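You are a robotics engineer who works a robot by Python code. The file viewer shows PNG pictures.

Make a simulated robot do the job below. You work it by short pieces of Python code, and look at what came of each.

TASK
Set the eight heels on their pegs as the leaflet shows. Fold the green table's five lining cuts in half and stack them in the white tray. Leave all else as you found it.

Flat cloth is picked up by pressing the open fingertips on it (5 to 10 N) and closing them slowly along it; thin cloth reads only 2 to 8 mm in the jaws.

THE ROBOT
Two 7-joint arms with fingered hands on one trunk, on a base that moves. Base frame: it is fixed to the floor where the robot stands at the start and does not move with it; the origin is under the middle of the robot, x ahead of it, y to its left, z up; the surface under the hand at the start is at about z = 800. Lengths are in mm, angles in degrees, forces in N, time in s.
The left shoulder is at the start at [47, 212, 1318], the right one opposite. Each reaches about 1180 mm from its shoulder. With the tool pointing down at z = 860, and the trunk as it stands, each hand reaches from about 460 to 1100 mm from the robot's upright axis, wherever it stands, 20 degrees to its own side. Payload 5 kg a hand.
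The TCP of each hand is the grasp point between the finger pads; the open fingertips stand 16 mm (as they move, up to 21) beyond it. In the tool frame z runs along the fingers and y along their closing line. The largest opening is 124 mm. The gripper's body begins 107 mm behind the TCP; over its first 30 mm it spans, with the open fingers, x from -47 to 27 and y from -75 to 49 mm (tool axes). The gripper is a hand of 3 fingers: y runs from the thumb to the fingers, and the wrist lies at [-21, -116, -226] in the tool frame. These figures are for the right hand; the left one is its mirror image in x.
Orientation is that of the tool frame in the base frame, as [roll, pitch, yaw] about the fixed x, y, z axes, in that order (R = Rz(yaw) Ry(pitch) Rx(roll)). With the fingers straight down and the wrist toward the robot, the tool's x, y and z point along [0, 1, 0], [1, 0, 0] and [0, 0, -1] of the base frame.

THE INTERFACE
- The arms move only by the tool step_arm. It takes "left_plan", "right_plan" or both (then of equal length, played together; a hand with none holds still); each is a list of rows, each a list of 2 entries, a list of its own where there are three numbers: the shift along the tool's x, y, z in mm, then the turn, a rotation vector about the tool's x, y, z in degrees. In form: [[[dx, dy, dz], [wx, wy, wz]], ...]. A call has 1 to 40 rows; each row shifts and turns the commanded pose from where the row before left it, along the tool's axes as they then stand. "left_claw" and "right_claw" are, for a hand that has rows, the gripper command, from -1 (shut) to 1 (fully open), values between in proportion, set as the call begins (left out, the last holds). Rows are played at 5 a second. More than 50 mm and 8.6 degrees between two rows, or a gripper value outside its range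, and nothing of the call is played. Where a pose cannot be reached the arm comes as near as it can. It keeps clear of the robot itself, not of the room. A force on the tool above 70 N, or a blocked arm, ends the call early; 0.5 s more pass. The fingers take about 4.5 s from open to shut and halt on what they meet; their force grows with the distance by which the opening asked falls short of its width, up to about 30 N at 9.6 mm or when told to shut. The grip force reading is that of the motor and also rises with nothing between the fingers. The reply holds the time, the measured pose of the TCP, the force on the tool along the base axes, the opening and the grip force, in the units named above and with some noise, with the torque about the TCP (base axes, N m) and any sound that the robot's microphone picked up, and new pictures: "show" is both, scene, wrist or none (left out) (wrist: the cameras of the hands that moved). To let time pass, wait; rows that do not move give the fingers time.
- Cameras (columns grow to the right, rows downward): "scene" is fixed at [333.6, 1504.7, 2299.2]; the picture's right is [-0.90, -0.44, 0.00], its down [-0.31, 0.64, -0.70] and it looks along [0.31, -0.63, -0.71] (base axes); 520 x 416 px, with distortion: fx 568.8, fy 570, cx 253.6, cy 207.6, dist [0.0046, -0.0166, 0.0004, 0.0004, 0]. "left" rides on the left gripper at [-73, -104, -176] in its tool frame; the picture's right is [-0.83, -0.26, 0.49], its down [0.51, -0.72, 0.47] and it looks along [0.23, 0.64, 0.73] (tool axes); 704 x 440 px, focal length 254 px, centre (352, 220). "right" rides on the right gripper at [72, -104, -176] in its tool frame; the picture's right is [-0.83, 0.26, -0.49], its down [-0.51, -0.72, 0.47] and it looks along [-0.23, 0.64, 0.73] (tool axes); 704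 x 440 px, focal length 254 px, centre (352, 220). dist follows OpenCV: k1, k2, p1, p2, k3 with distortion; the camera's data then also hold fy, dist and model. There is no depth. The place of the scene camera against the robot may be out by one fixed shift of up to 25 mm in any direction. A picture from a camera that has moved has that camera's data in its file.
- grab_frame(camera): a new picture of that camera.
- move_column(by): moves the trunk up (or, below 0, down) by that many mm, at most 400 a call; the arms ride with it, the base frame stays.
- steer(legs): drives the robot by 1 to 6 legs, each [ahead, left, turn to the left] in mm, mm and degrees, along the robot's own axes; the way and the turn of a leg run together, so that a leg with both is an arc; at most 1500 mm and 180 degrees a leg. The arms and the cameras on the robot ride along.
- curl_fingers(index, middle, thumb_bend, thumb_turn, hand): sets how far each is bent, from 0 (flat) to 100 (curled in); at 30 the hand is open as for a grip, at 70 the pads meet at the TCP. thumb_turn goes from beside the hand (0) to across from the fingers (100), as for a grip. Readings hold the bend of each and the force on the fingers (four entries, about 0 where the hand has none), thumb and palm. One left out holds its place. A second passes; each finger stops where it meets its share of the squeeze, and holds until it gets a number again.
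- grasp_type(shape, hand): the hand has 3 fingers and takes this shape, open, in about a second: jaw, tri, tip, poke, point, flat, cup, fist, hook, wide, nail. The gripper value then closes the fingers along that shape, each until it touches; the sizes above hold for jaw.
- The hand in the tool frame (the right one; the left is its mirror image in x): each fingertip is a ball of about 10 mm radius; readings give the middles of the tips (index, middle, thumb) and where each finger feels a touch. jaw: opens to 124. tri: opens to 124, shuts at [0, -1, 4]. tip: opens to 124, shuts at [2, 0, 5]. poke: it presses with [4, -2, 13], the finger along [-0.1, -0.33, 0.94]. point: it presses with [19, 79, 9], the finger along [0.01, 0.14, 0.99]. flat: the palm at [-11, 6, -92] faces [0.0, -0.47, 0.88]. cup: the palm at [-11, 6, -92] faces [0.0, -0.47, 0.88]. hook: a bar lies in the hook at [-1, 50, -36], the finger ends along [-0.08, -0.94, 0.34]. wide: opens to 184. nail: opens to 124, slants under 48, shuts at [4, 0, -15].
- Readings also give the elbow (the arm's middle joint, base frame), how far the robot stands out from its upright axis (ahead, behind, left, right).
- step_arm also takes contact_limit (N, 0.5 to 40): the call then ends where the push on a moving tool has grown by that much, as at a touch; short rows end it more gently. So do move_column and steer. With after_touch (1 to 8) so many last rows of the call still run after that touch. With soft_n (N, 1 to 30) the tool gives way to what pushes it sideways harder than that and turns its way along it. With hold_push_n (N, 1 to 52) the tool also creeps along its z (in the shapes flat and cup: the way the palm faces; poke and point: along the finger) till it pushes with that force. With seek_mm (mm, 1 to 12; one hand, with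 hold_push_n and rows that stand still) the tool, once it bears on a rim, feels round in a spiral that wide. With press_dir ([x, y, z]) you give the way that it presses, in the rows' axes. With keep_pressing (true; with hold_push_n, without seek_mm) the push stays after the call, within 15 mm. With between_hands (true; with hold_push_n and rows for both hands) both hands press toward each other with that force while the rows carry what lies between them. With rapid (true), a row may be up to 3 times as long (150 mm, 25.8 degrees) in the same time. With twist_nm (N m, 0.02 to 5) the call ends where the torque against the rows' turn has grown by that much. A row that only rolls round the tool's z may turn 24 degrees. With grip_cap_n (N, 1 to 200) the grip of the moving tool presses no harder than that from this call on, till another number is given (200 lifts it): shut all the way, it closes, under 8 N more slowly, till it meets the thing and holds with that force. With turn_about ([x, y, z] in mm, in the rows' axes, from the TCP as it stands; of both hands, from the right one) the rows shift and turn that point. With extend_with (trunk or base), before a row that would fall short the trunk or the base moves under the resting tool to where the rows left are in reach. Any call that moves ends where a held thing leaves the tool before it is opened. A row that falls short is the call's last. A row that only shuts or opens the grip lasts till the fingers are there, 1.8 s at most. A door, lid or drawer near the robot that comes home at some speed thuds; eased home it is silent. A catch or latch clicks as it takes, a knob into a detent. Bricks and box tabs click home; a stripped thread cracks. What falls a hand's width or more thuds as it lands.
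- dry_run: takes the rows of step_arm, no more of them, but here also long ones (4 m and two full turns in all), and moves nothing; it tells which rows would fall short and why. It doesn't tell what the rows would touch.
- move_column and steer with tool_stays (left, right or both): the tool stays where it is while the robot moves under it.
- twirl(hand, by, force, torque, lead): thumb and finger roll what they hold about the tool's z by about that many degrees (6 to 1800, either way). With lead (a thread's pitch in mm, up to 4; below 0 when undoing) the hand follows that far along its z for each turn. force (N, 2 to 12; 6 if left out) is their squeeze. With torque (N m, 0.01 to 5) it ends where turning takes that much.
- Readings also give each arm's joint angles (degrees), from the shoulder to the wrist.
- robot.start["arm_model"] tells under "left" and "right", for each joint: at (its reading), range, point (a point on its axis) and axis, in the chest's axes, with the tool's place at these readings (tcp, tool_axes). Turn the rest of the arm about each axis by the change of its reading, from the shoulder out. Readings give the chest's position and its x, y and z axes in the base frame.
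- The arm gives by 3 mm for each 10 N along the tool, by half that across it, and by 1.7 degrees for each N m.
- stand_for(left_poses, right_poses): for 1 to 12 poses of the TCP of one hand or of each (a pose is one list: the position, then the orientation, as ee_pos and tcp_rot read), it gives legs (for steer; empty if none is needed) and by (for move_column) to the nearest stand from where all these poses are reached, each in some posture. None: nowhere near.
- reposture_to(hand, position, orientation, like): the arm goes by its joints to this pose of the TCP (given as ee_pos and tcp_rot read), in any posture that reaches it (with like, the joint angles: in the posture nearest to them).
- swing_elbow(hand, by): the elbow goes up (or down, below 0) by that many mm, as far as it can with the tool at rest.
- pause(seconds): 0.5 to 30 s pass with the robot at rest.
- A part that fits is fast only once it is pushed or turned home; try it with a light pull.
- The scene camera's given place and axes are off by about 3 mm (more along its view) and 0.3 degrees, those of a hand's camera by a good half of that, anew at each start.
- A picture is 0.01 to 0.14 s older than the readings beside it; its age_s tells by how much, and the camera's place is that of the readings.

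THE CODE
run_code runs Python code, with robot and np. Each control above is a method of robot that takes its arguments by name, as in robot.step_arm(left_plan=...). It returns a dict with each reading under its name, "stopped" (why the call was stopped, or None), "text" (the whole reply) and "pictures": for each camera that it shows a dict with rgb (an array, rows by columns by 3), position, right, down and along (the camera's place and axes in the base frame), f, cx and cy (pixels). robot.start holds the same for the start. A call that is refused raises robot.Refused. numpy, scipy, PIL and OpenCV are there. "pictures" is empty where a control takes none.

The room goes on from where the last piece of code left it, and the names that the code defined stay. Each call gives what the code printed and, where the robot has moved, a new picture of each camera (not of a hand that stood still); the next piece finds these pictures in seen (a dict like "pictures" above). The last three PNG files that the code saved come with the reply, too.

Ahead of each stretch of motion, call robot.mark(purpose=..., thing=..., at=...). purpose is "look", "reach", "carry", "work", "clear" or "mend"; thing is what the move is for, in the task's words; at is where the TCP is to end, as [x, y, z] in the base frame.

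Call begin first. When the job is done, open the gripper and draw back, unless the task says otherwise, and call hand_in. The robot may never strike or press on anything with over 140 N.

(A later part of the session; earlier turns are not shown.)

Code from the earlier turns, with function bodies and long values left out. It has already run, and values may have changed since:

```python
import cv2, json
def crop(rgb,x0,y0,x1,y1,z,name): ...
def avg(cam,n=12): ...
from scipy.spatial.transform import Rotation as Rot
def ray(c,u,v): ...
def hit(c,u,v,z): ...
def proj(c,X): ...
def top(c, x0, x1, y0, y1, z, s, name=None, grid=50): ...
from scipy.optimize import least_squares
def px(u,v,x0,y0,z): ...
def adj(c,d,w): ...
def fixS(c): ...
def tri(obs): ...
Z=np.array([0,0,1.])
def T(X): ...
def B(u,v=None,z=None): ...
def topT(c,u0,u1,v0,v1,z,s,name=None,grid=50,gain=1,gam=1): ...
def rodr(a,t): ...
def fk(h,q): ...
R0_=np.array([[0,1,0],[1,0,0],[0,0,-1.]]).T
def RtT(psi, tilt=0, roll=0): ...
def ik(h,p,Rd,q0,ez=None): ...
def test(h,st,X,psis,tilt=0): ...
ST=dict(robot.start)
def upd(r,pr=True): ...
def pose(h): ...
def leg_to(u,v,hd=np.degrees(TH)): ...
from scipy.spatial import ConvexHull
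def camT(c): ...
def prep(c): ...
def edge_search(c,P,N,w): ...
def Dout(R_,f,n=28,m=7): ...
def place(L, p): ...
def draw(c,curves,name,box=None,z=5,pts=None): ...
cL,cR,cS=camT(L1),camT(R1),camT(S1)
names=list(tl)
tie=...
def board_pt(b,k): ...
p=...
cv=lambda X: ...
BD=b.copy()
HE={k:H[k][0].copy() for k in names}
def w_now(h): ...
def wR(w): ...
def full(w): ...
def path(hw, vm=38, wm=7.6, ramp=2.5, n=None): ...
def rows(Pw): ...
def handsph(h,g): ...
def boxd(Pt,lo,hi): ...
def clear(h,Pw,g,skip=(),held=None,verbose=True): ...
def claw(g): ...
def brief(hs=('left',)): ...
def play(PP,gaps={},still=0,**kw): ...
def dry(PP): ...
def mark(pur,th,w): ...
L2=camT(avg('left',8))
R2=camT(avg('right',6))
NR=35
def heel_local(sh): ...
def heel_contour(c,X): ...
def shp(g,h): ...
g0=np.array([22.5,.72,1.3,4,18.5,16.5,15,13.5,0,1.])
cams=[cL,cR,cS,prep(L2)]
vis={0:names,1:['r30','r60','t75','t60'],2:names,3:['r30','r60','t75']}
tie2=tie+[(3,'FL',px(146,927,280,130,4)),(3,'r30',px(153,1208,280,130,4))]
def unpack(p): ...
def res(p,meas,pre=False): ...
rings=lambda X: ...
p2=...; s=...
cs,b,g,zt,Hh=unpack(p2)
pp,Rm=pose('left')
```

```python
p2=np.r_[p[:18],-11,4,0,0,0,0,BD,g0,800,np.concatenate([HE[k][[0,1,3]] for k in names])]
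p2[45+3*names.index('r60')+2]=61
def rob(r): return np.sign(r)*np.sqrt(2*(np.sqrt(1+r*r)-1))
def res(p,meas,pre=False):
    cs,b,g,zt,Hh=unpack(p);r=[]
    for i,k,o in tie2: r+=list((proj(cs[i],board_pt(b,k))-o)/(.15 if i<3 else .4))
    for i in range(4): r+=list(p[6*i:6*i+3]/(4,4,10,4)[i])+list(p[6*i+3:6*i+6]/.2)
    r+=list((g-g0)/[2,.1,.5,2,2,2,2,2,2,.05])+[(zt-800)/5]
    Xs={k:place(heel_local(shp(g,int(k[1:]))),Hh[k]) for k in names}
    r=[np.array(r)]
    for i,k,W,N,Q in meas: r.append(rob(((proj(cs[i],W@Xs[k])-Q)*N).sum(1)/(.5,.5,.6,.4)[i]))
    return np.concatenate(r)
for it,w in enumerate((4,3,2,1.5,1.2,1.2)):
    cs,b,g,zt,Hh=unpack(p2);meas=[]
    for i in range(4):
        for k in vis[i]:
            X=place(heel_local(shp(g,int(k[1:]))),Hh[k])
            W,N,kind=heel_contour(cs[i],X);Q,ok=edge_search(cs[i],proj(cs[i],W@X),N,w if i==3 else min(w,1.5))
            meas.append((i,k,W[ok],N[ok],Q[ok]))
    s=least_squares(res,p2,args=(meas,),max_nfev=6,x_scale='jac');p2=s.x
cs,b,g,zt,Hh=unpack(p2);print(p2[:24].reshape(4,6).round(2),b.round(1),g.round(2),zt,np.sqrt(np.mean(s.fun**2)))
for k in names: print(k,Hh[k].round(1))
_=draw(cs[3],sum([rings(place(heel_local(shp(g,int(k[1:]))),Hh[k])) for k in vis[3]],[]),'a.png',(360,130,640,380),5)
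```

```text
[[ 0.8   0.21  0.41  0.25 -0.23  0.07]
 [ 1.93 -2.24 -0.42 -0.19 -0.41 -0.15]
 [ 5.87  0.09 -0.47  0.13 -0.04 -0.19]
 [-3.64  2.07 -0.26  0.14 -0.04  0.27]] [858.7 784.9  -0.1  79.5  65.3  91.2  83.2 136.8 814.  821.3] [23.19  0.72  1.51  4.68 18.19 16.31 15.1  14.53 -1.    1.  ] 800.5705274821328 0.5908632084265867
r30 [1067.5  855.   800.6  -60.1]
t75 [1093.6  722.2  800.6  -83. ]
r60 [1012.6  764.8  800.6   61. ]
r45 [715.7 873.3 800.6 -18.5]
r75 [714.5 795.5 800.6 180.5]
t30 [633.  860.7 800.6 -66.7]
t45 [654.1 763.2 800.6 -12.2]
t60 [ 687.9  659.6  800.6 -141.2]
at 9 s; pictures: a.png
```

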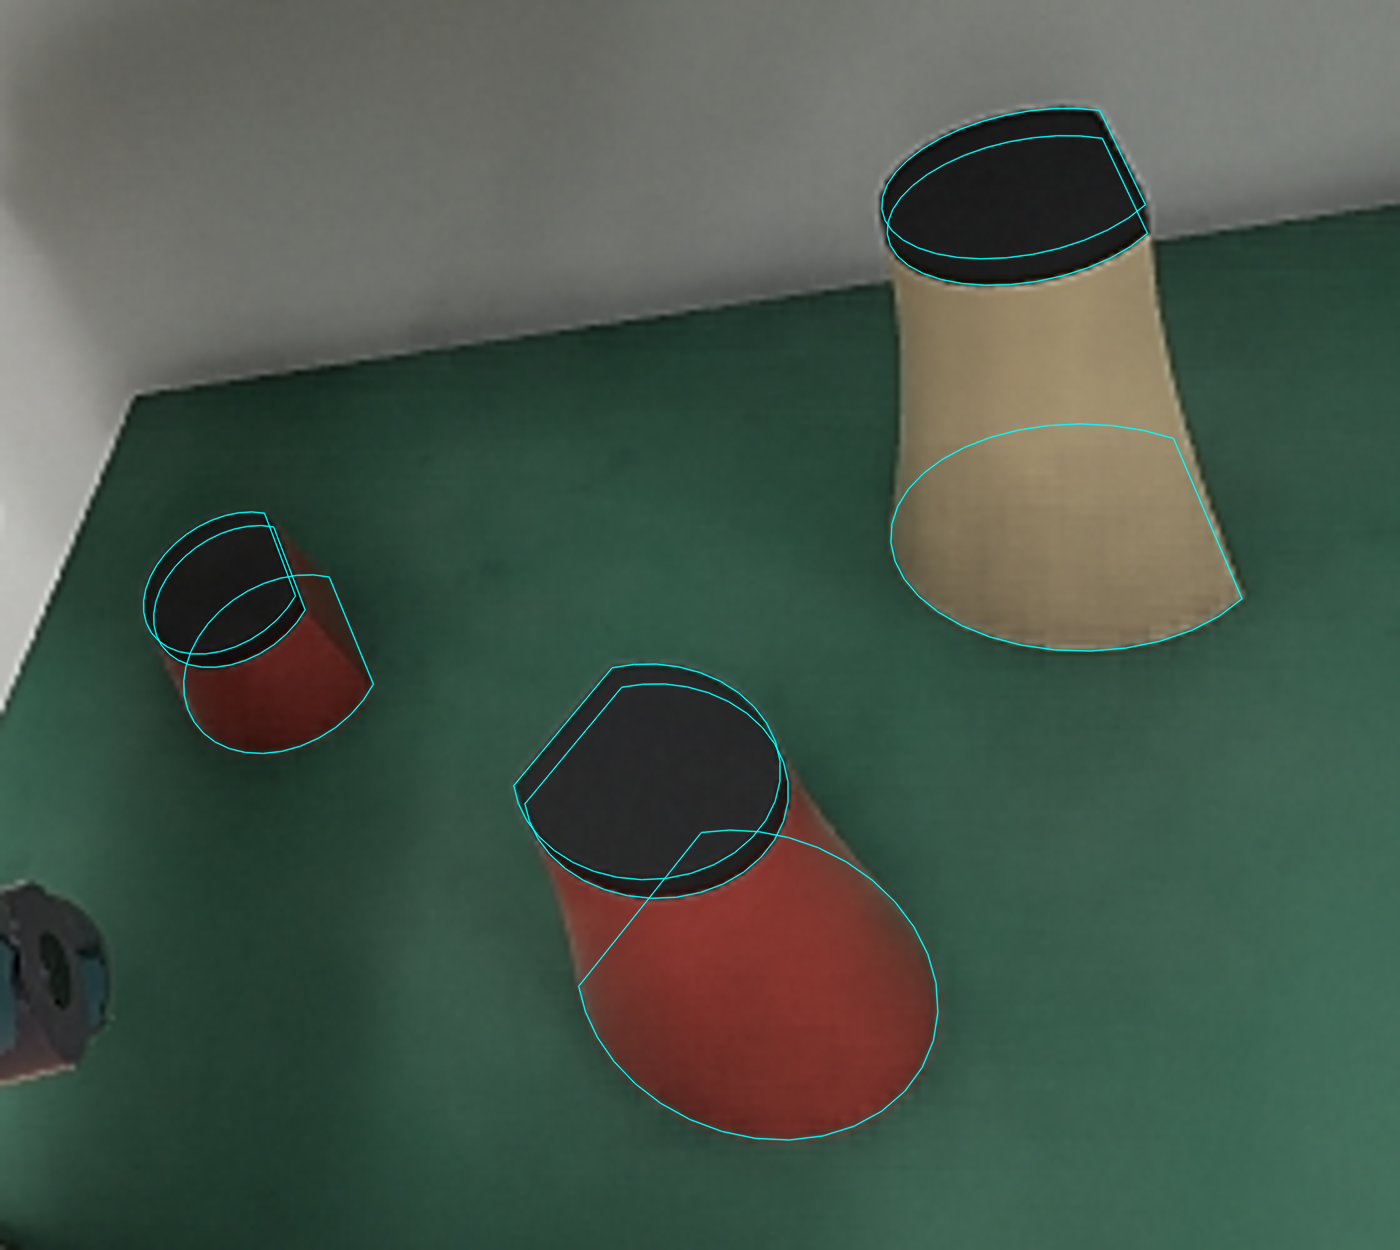

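```python
GS=g.copy();BD=b.copy();HE={k:v.copy() for k,v in Hh.items()};PEG={k:board_pt(BD,k)[:2] for k in names}
HL={h:heel_local(shp(GS,h)) for h in(30,45,60,75)}
def fit_heel(c,k,init,sig=(10,10,1.5,20,.01,.01),ws=(5,3,2,1.5,1.2),mask=None,name=None,z=6):
    L_=HL[int(k[1:])];x0=full(init);x=x0.copy();prep(c)
    for w in ws:
        X=place(L_,x);W,N,kind=heel_contour(c,X);Pq=proj(c,W@X);Q,ok=edge_search(c,Pq,N,w)
        if mask is not None: ok&=mask(Pq)
        WL=W[ok]@L_;N=N[ok];Q=Q[ok]
        f=lambda x:np.r_[rob(((proj(c,place(WL,x))-Q)*N).sum(1)/.35),(x-x0)/sig]
        s=least_squares(f,x,max_nfev=15,x_scale='jac');x=s.x
    e=((proj(c,place(WL,x))-Q)*N).sum(1)
    print(k,x.round(1),'n',ok.sum(),'/',len(ok),'med %.2f'%np.median(np.abs(e)),'inl %.2f'%np.mean(np.abs(e)<.6))
    if name: draw(c,rings(place(L_,x)),name,None,z,Q)
    return x
for k in('r30','r60','t75'): HE[k]=fit_heel(L2,k,HE[k]+[4,-3,0,0])[:4]
def gpose(k,psi,hz,tilt=0,off=(3,0)):
    Rm=RtT(psi,tilt);c_=np.r_[HE[k][:2],HE[k][2]+hz]
    return np.r_[c_-Rm@[off[0],off[1],5],psi,tilt,0]
G=gpose('r30',33,20.5);print(G)
PP=path({'left':[(G[0]-12,G[1]+2,858,33,13),(G[0]-1,G[1],838,33,5),G]},vm=16,wm=4)
clear('left',PP['left'],63)
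```

```text
r30 [1071.7  851.7  800.4  -61.1    0.     0. ] n 68 / 70 med 0.14 inl 0.96
r60 [1016.2  761.8  801.2   60.7   -0.    -0. ] n 154 / 155 med 0.17 inl 0.93
t75 [1097.2  719.   800.6  -83.    -0.    -0. ] n 152 / 153 med 0.22 inl 0.97
[1073.31545123  849.1802217   825.94251112   33.            0.            0.        ]
left 10 rows; ik err 0.0; q [ 67.  18. -21.  53.   4. -68.  42.] hand-table 8@10; hand-wall 11@10; hand-r30 11@10; arm-shelf 34@8; hand-r60 34@7;
at 9 s; pictures: none, as the robot has not moved
```

```python
mark('reach','red 30 mm heel',G)
r=play(PP,contact_limit=10)
c=camT(avg('left',3));crop(c['rgb'],270,170,450,350,6,'a.png')
x=fit_heel(c,'r30',HE['r30'],name='b.png')
```

```text
t 12.9 left [1073.2  849.8  825.6   33.    -0.1    0.1] F [-0.   0.2  0.4] gap 62.6 grip 0.0 ff [0.0, 0.0, 0.0, 0.0, 0.0, 0.0] q [ 66.  17. -21.  53.   3. -68.  42.] el [ 523.  829. 1033.]
["left joints allow a turn about the tool's z of: [70.0, -50.0]"]
r30 [1062.5  855.   800.4  -78.2   -0.    -0. ] n 10 / 74 med 0.30 inl 0.60
at 13 s; pictures: scene, left, a.png, b.png
```

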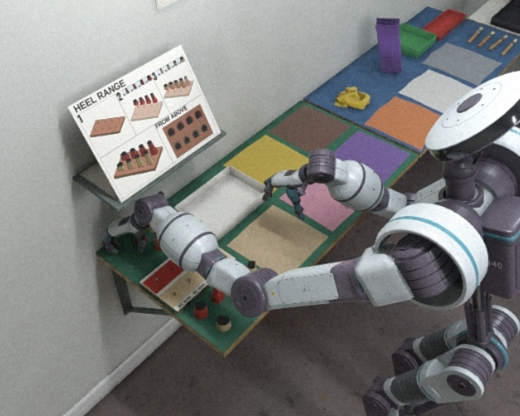

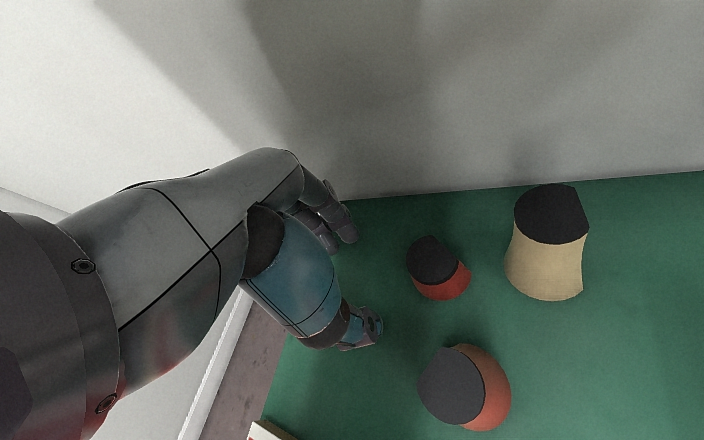

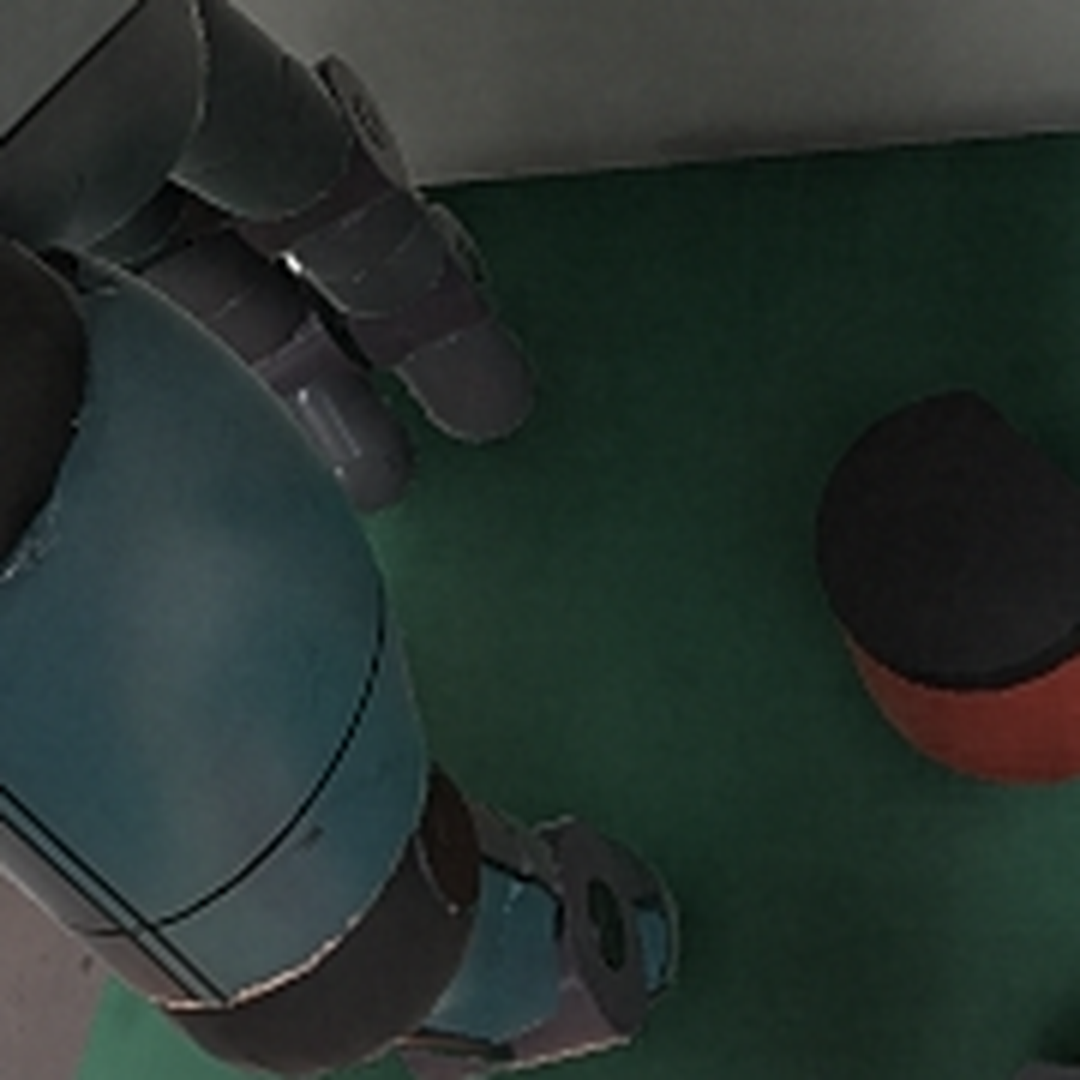

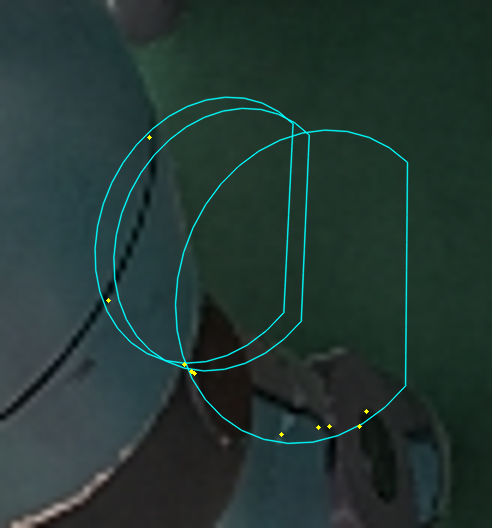

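```python
for nm,q,z in[('r30 top',(432,258),829),('r60 top',(450,385),859),('t75 top',(551,210),874),('FL',(253,421),814),('back edge',(500,187),800),('left edge',(278,366),800)]:
    print(nm,hit(c,*q,z).round(1))
print(c['position'],HE)
cs_=camT(fixS(avg('scene',10)));crop(cs_['rgb'],80,180,200,300,9,'a.png')
cr=camT(avg('right',6));crop(cr['rgb'],100,0,330,130,6,'b.png')
_=draw(c,sum([rings(place(HL[int(k[1:])],HE[k])) for k in('r30','r60','t75')],[]),'c.png',(230,130,640,440),3)
```

```text
r30 top [1089.8  784.6  829. ]
r60 top [1017.6  761.1  859. ]
t75 top [1099.4  719.6  874. ]
FL [947.7 918.3 814. ]
back edge [1165.5  744.   800. ]
left edge [987.2 923.4 800. ]
[1026.2179604   732.73009202 1002.7       ] {'r30': array([1071.68153412,  851.6962334 ,  800.44251112,  -61.05785239]), 't75': array([1097.21958664,  718.96999812,  800.58908447,  -83.01388432]), 'r60': array([1016.16656442,  761.81788889,  801.18424188,   60.74394909]), 'r45': array([715.74770274, 873.30888719, 800.57052748, -18.49729091]), 'r75': array([714.50298654, 795.50823644, 800.57052748, 180.53952252]), 't30': array([632.99171187, 860.7271556 , 800.57052748, -66.73988586]), 't45': array([654.12699957, 763.18282521, 800.57052748, -12.24829981]), 't60': array([ 687.93424294,  659.55030403,  800.57052748, -141.16299546])}
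at 13 s; pictures: a.png, b.png, c.png
```

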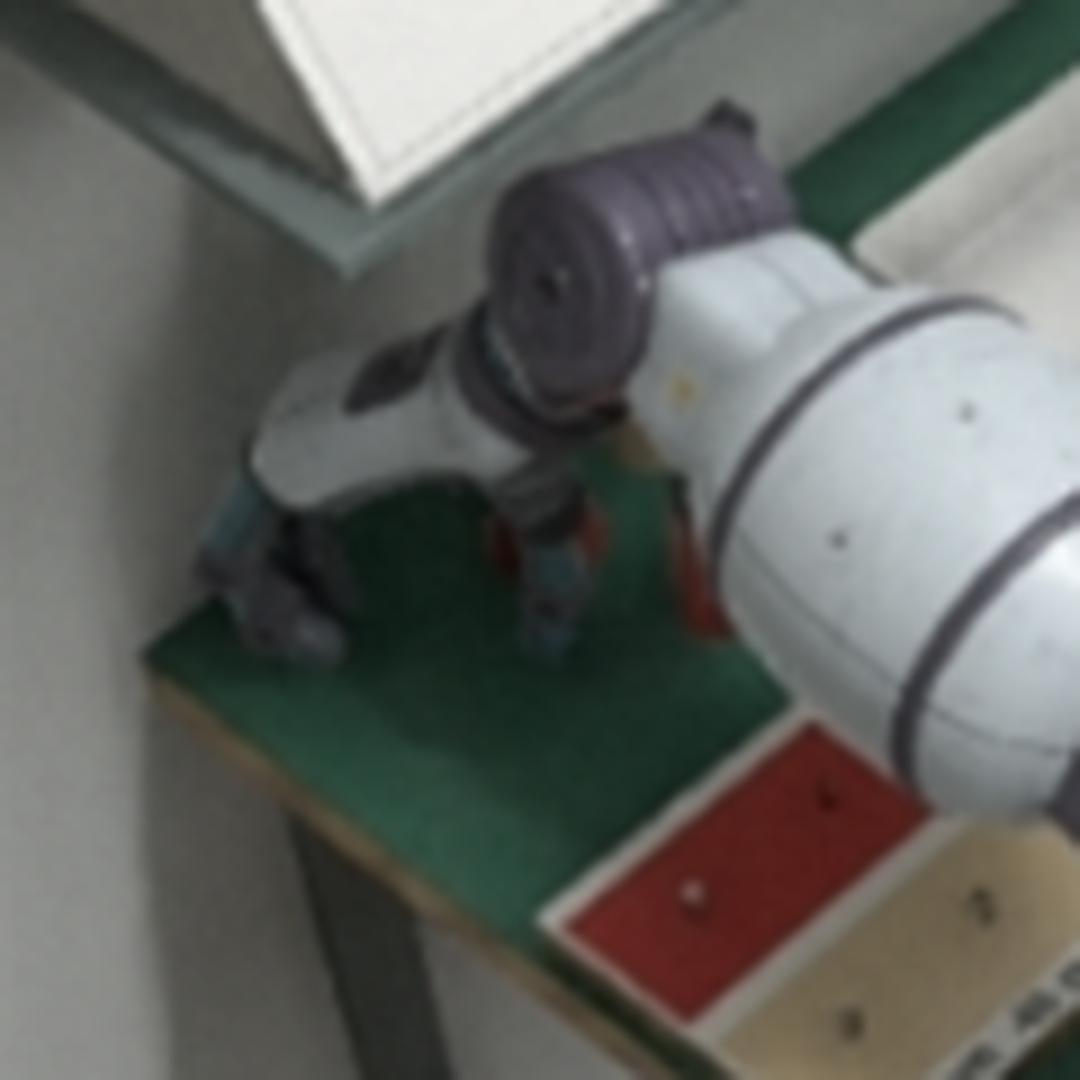

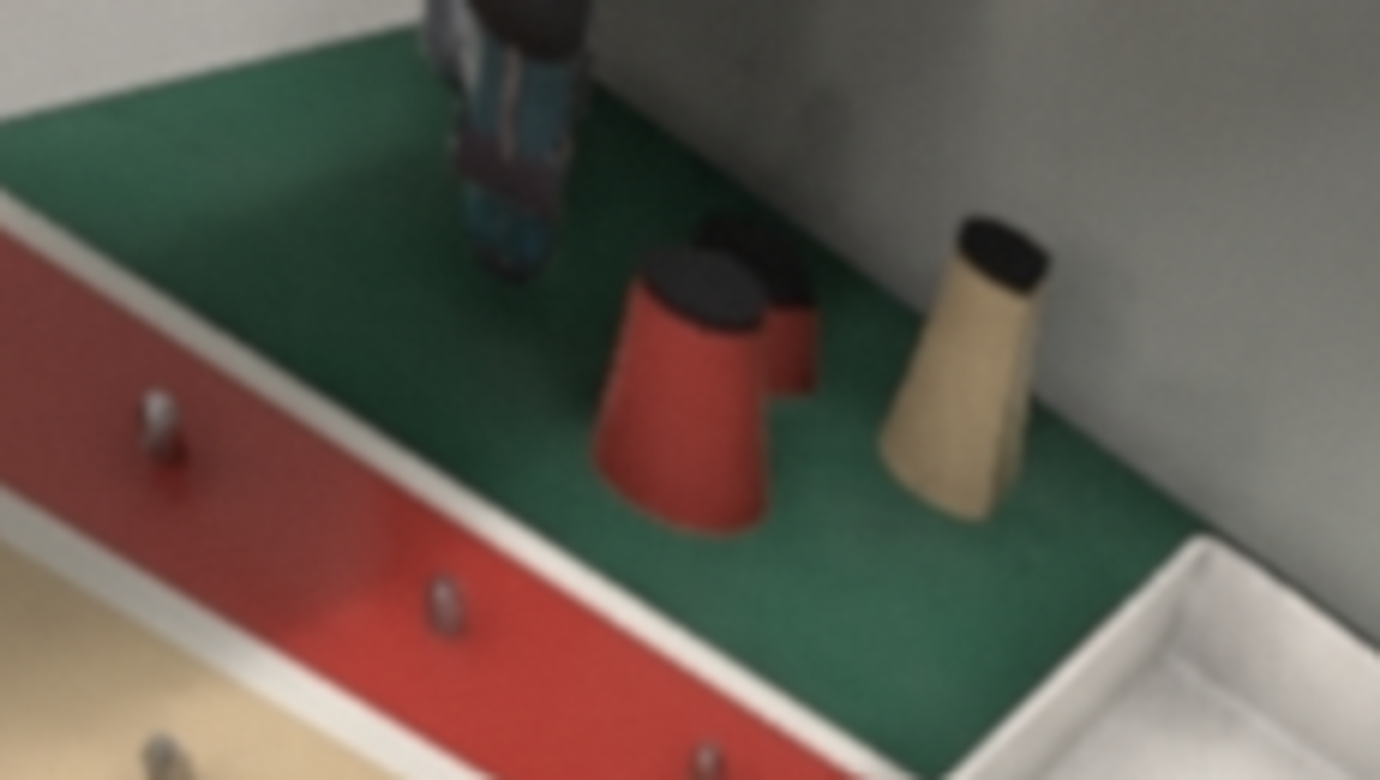

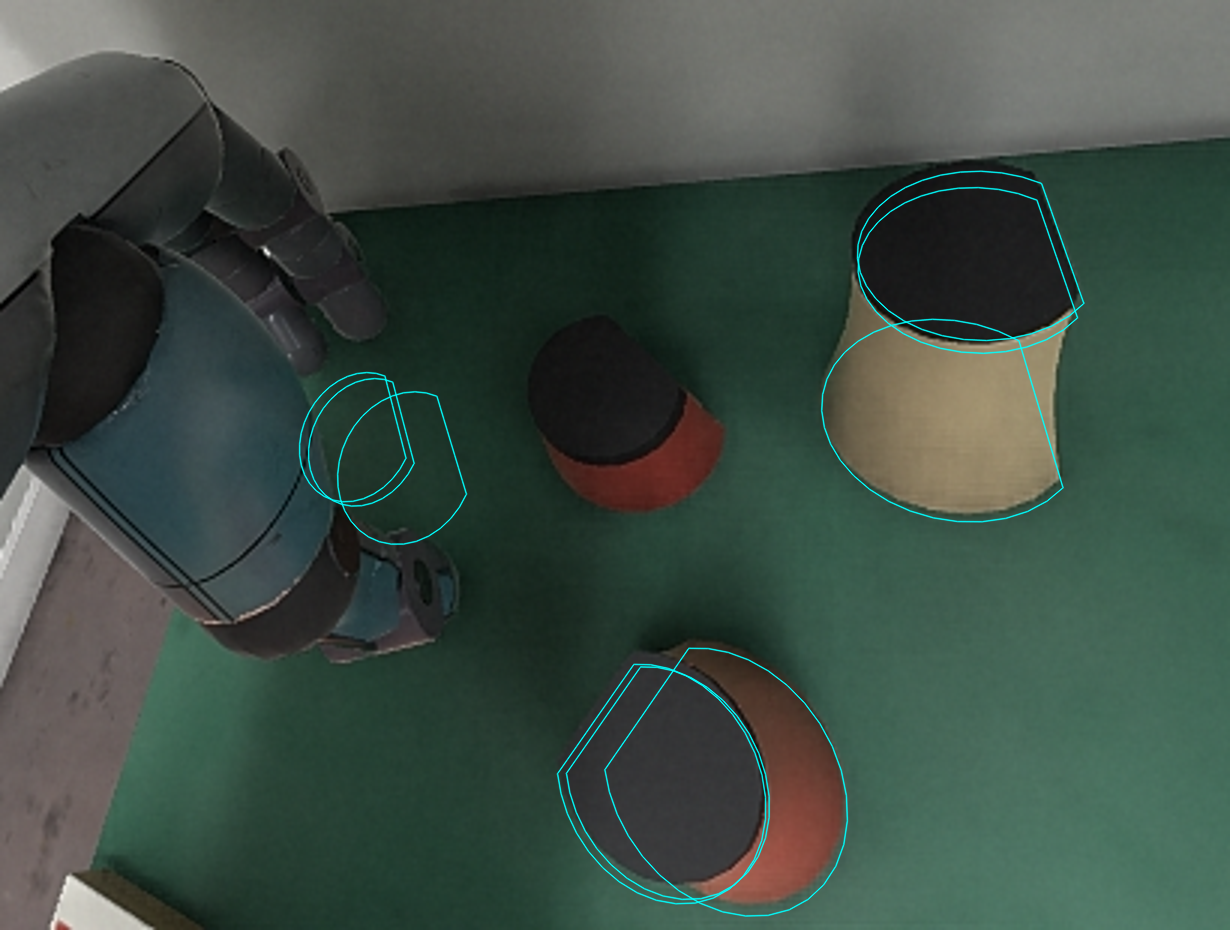

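```python
HE['r30']=fit_heel(c,'r30',[1089.8,784.6,800.5,-40],name='a.png')[:4]
for k in('r60','t75'): HE[k]=fit_heel(c,k,HE[k]+[1.5,0,0,0])[:4]
import inspect
G=gpose('r30',48,20.5);print(G)
PP=path({'left':[(1076,842,846,35,5),(1090,812,854,42,8),(G[0]+1,G[1]+2,850,48,7),G]},vm=20,wm=5)
_=clear('left',PP['left'],63)
```

```text
r30 [1089.8  786.2  800.2  -44.3    0.    -0. ] n 85 / 107 med 0.18 inl 0.95
r60 [1018.   762.3  800.2   61.6    0.     0. ] n 145 / 160 med 0.24 inl 0.92
t75 [1098.7  719.5  801.1  -83.6   -0.    -0. ] n 175 / 177 med 0.33 inl 0.76
[1092.04288032  784.24136223  825.72311923   48.            0.            0.        ]
left 9 rows; ik err 0.0; q [ 72.   9. -22.  44.  -9. -73.  60.] hand-wall 2@9; hand-r30 5@5; hand-table 8@0; hand-r60 13@5; hand-t75 18@9; arm-shelf 22@5;
at 13 s; pictures: a.png
```

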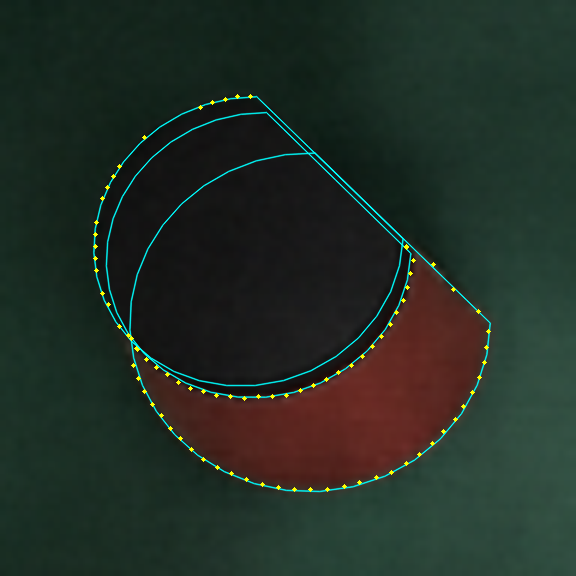

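```python
def camTool(c,h='left'):
    pp,Rm=pose(h);d=dict(c);d['position']=Rm.T@(c['position']-pp)
    for k in('right','down','along'): d[k]=Rm.T@c[k]
    return d
ct=camTool(c)
def hitx(c,u,v,x):
    d=ray(c,u,v);p=c['position'];return p+d*(x-p[0])/d[0]
print('PIP',hitx(ct,*px(368,120,270,170,6),-20).round(),'DIP',hitx(ct,*px(458,245,270,170,6),-19).round(),'tip',hitx(ct,*px(475,385,270,170,6),-8.2).round(),'thumb IP',hitx(ct,*px(605,925,270,170,6),-13).round())
print(proj(ct,np.array(ST['left_fingertips'])),px(475,385,270,170,6),px(358,455,270,170,6))
```

```text
PIP [-20.  59. -40.] DIP [-19.  50. -17.] tip [-8. 40.  1.] thumb IP [-13. -52. -27.]
[[350.31465605 233.89875996]
 [330.48148424 246.76916295]
 [371.31716171 325.26303222]] (348.75, 233.75) (329.25, 245.41666666666669)
at 13 s; pictures: none, as the robot has not moved
```

```python
def handsph(h,g):
    m=1 if h=='left' else -1;y=g/2+10;S_=[]
    def cap(a,b_,r0,r1,n=5):
        for s in np.linspace(0,1,n): S_.append(np.r_[(np.array(a)*(1-s)+np.array(b_)*s)*[m,1,1],r0+(r1-r0)*s])
    pip=(38.5+.34*g,-36-.08*g)
    for x in(-9,15.5): cap((x,y,5),(x,*pip),10,11);cap((x,*pip),(x,35,-88),11,14)
    ip=(0,-(y*.75+21),-27)
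    cap((0,-y,5),ip,10,14,4);cap(ip,(8,-52,-110),14,23,7)
    cap((8,20,-108),(15,-70,-165),26,33);cap((-73,-104,-176),(-20,-95,-185),16,12,3)
    return np.array(S_)
PP=path({'left':[(1076,842,848,35,5),(1090,812,856,42,8),(G[0]+1,G[1]+2,851,48,7),G]},vm=20,wm=5)
_=clear('left',PP['left'],63)
mark('mend','red 30 mm heel',G)
r=play(PP,contact_limit=10)
```

```text
left 9 rows; ik err 0.0; q [ 72.   9. -22.  44.  -9. -73.  60.] hand-wall 6@9; hand-r30 8@5; hand-table 10@0; hand-r60 10@5; hand-t75 18@9; arm-shelf 20@5;
t 17.9 left [1091.7  784.   825.1   47.9   -0.     0. ] F [ 0.4  0.  -0.6] gap 62.6 grip 0.0 ff [0.0, 0.0, 0.1, 0.1, 0.0, 0.0] q [ 72.   9. -22.  44.  -9. -73.  60.] el [ 557.  761. 1058.]
["left joints allow a turn about the tool's z of: [90.0, -20.0]"]
at 18 s; pictures: scene, left
```

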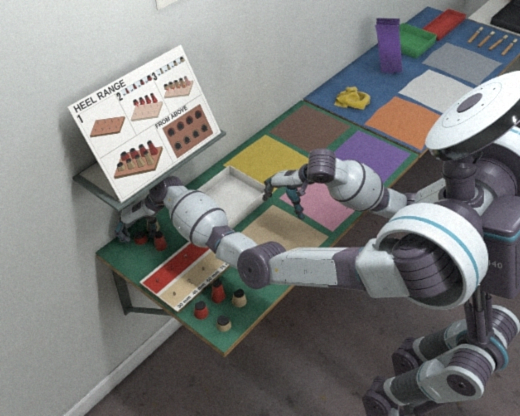

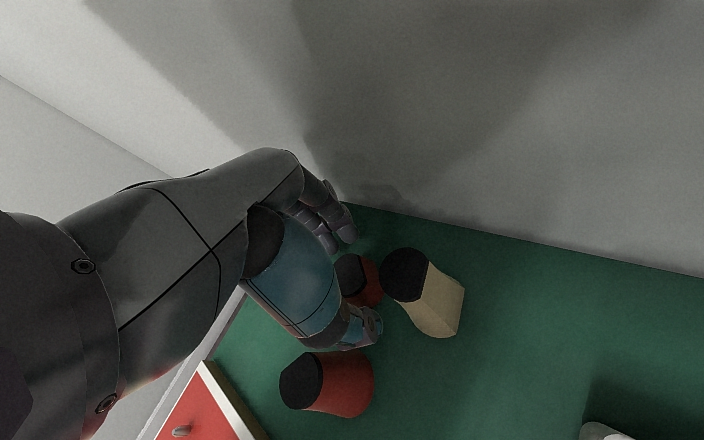

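```python
Z0=[[0,0,0],[0,0,0]]
def grip(h,gap,n=1,**kw):
    r=upd(robot.step_arm(**{h+'_plan':[Z0]*n,h+'_claw':claw(gap)},**kw));brief([h]);print(ST[h+'_fingertips'],[l for l in r['text'].split('\n') if 'touch' in l or 'sound' in l]);return r
mark('reach','red 30 mm heel',G)
r=grip('left',0,2,grip_cap_n=15)
print(r['text'])
c=camT(avg('left',5));crop(np.clip(c['rgb']*2.,0,255).astype(np.uint8),290,200,420,350,8,'a.png')
```

```text
t 20.3 left [1092.   783.9  826.1   47.9    0.1    0. ] F [ 0.2 -0.1  0.3] gap 28.7 grip 12.3 ff [8.1, 3.0, 0.1, 0.0, 11.0, 0.0] q [ 72.   9. -22.  44.  -9. -73.  60.] el [ 557.  761. 1058.]
[[-8.6, 22.8, 6.5], [16.1, 22.6, 5.0], [-0.5, -29.5, 3.1]] ['left_touch: [[-5.0, 17.2, 7.3], [11.4, 15.9, 6.1], [0.5, -21.6, 5.9]]']
t: 20.3
left_ee_pos: [1252.6, 487.7, 826.1]
left_tcp_rot: [179.9, 0.0, 123.5]
left_contact_force: [0.2, -0.2, 0.3]
left_mean force: [0.36, 0.08, -0.22]
left_torque: [0.02, -0.01, 0.0]
left_finger_gap: 28.7
left_gripper_force: 12.3
left_shape: jaw
left_bend: [61.0, 62.0, 58.0, 100.0]
left_finger forces: [8.1, 3.0, 0.1, 0.0, 11.0, 0.0]
left_fingertips: [[-8.6, 22.8, 6.5], [16.1, 22.6, 5.0], [-0.5, -29.5, 3.1]]
left_touch: [[-5.0, 17.2, 7.3], [11.4, 15.9, 6.1], [0.5, -21.6, 5.9]]
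left_joint angles: [71.6, 9.0, -21.9, 44.0, -8.8, -73.1, 59.8]
left_elbow: [729.0, 598.0, 1058.1]
right_ee_pos: [806.8, 277.3, 957.5]
right_tcp_rot: [-179.5, 0.0, 75.9]
right_contact_force: [0.0, -0.4, 0.0]
right_mean force: [-0.16, -0.15, -0.05]
right_torque: [0.07, 0.0, 0.04]
right_finger_gap: 123.8
right_gripper_force: 0.1
right_shape: jaw
right_bend: [30.0, 30.0, 30.0, 97.0]
right_finger forces: [0.1, 0.0, 0.0, 0.0, 0.0, 0.1]
right_fingertips: [[8.7, 71.1, 4.5], [-16.0, 72.5, 4.8], [-0.3, -71.9, 2.4]]
right_joint angles: [44.3, 15.1, -36.2, 125.0, 5.7, -107.1, 40.1]
right_elbow: [418.9, 68.0, 908.9]
left joints allow a turn about the tool's z of: [90.0, -20.0]
trunk travel left (down, up): [-504.0, 59.0]
robot x, y, heading: [231.7, 441.9, -14.2]
stands out: [1030.0, 260.0, 370.0, 400.0]
chest position: [257.9, 435.1, 1325.5]
chest axes: [[0.9178, -0.2325, -0.3218], [0.2456, 0.9694, 0.0001], [0.312, -0.0791, 0.9468]]
at 20 s; pictures: scene, left, a.png
```

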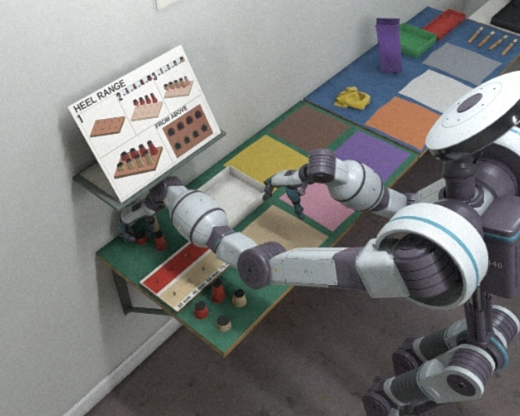

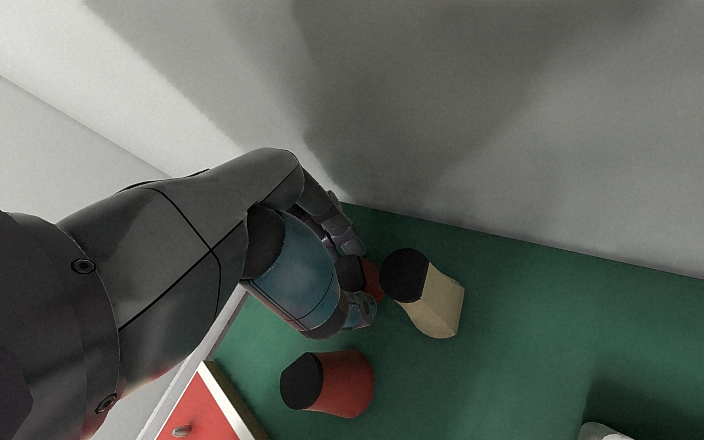

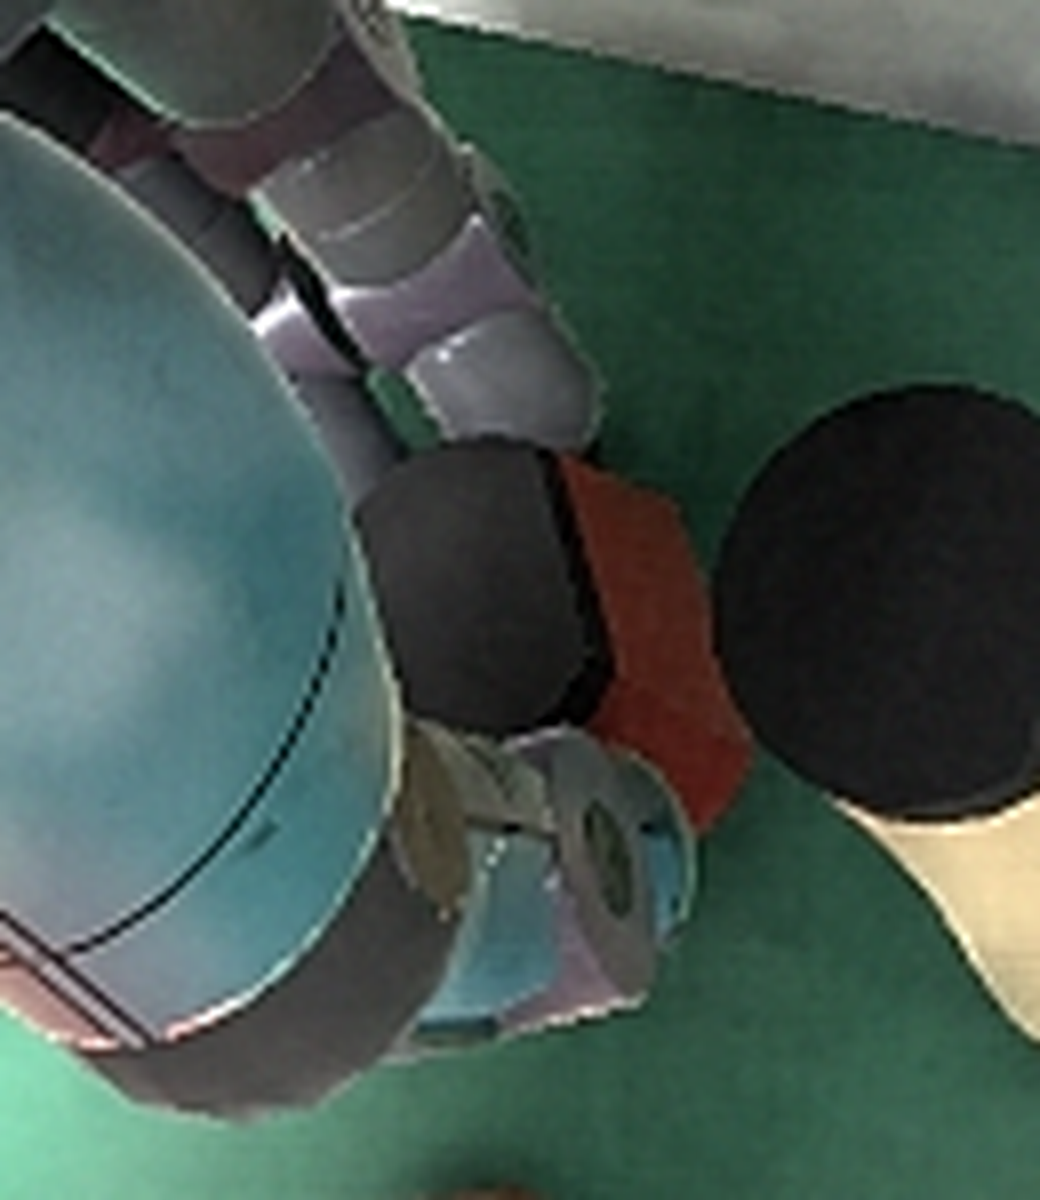

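```python
def inhand(x,h='left'):
    pp,Rm=pose(h);x=full(x);Rh=Rot.from_rotvec(np.radians([x[4],x[5],0])).as_matrix()@Rot.from_euler('z',x[3],degrees=True).as_matrix()
    return Rm.T@(x[:3]-pp),Rm.T@Rh
def held_pose(IH,w=None,h='left'):
    pp,Rm=pose(h) if w is None else (np.array(w[:3]),wR(full(w)))
    Rh=Rm@IH[1];ax=np.cross(Z,Rh[:,2]);s_=np.linalg.norm(ax);rv=ax/(s_+1e-12)*np.arcsin(min(1,s_))
    Ry=Rot.from_rotvec(-rv).as_matrix()@Rh
    return np.r_[pp+Rm@IH[0],np.degrees(np.arctan2(Ry[1,0],Ry[0,0]))%360,np.degrees(rv[:2])]
def tool_for(IH,pos,yaw=180):
    Rm=Rot.from_euler('z',yaw,degrees=True).as_matrix()@IH[1].T;a=Rot.from_matrix(Rm@R0_.T).as_euler('ZXY',degrees=True)
    return np.r_[np.array(pos)-Rm@IH[0],a[0],-a[2],a[1]]
def handmask(c):
    # keep outline points that the closed fingers do not hide
    ct=camTool(c);tips=np.array(ST['left_fingertips']);dy=tips[2,1]+29.5
    th=proj(ct,tips[2])-proj(ct,np.array([-.5,-29.5,3.1]));fi=proj(ct,tips[0])-proj(ct,np.array([-8.6,22.8,6.5]))
    A=np.array([(250,200),(318,225),(330,246),(338,268),(342,287)]+[np.array(q)+th for q in[(351,291),(362,289),(372,295),(379,305),(380,330),(330,350)]]+[(250,300)],np.float32)
    return lambda Pq:np.array([cv2.pointPolygonTest(A,(float(q[0]),float(q[1])),True)<-1.5 for q in Pq])
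x=fit_heel(c,'r30',np.r_[HE['r30']],mask=handmask(c),ws=(3,2,1.5,1.2),name='a.png',z=10)
IH=inhand(x);print(IH[0])
Hv=tool_for(IH,[900,881,838]);print(Hv)
PP=path({'left':[(1089,798,836,45),(1055,848,838,22),(992,878,848,-22),(938,881,864,-64),Hv]})
_=clear('left',PP['left'],38,skip=['r30'])
for w in PP['left']:
    hp=held_pose(IH,w);print(hp[:3].round(),round(np.linalg.norm(hp[:2]-HE['r60'][:2])-46),end=' | ')
_=dry(PP)
```

```text
r30 [1090.1  786.4  800.6  -44.8    0.     0. ] n 31 / 78 med 0.12 inl 0.81
[ 3.07639806  0.59351826 25.4714362 ]
[896.89674808 881.49035937 863.4703735  -87.26386995   0.09992088  -0.00020672]
left 21 rows; ik err 0.0; q [ 65.  34. -22.  57.  77. -95. -86.] hand-table 10@0; hand-r60 10@2; hand-wall 12@0; hand-t75 18@0; arm-shelf 23@2; hand-board 27@12;
[1090.  786.  801.] 30 | [1089.  792.  806.] 31 | [1084.  809.  811.] 35 | [1074.  828.  812.] 40 | [1063.  842.  812.] 46 | [1053.  852.  813.] 51 | [1043.  860.  814.] 55 | [1032.  867.  815.] 59 | [1022.  872.  817.] 64 | [1012.  876.  819.] 68 | [1002.  879.  821.] 72 | [992. 881. 823.] 75 | [983. 881. 826.] 78 | [975. 882. 829.] 81 | [966. 882. 833.] 84 | [957. 882. 836.] 88 | [948. 882. 838.] 93 | [937. 882. 839.] 98 | [925. 882. 838.] 105 | [912. 881. 838.] 113 | [903. 881. 838.] 119 | [900. 881. 838.] 121 | every row is in reach
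left fingertips at the last pose, as now bent (base frame): [[1075.0, 610.0, 857.0], [1099.0, 605.0, 858.0], [1094.0, 659.0, 860.0]]
at 20 s; pictures: scene, a.png
```

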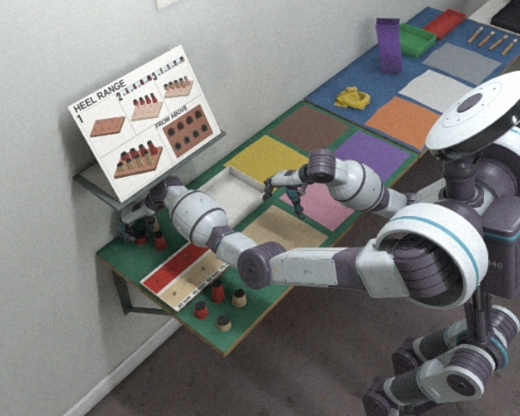

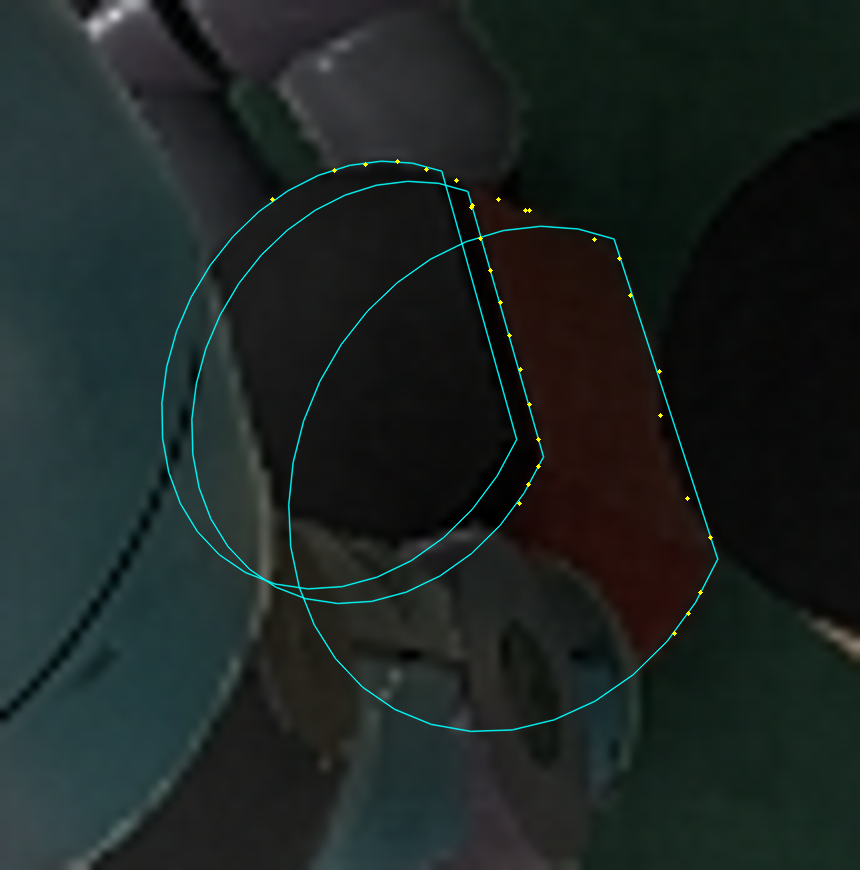

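```python
mark('carry','red 30 mm heel',Hv)
r=play(PP)
c=camT(avg('left',5));crop(c['rgb'],280,130,704,440,3,'a.png')
cr=camT(avg('right',6));crop(cr['rgb'],0,0,200,130,6,'b.png')
```

```text
t 25.0 left [897.  881.4 862.9 -87.    0.4   0.1] F [-2.  -1.2  2.2] gap 27.5 grip 14.7 ff [10.4, 3.2, 0.1, 0.0, 13.6, 0.1] q [ 65.  35. -23.  57.  78. -95. -85.] el [ 471.  958. 1063.]
["left joints allow a turn about the tool's z of: [90.0, -290.0]"]
at 25 s; pictures: scene, left, a.png, b.png
```

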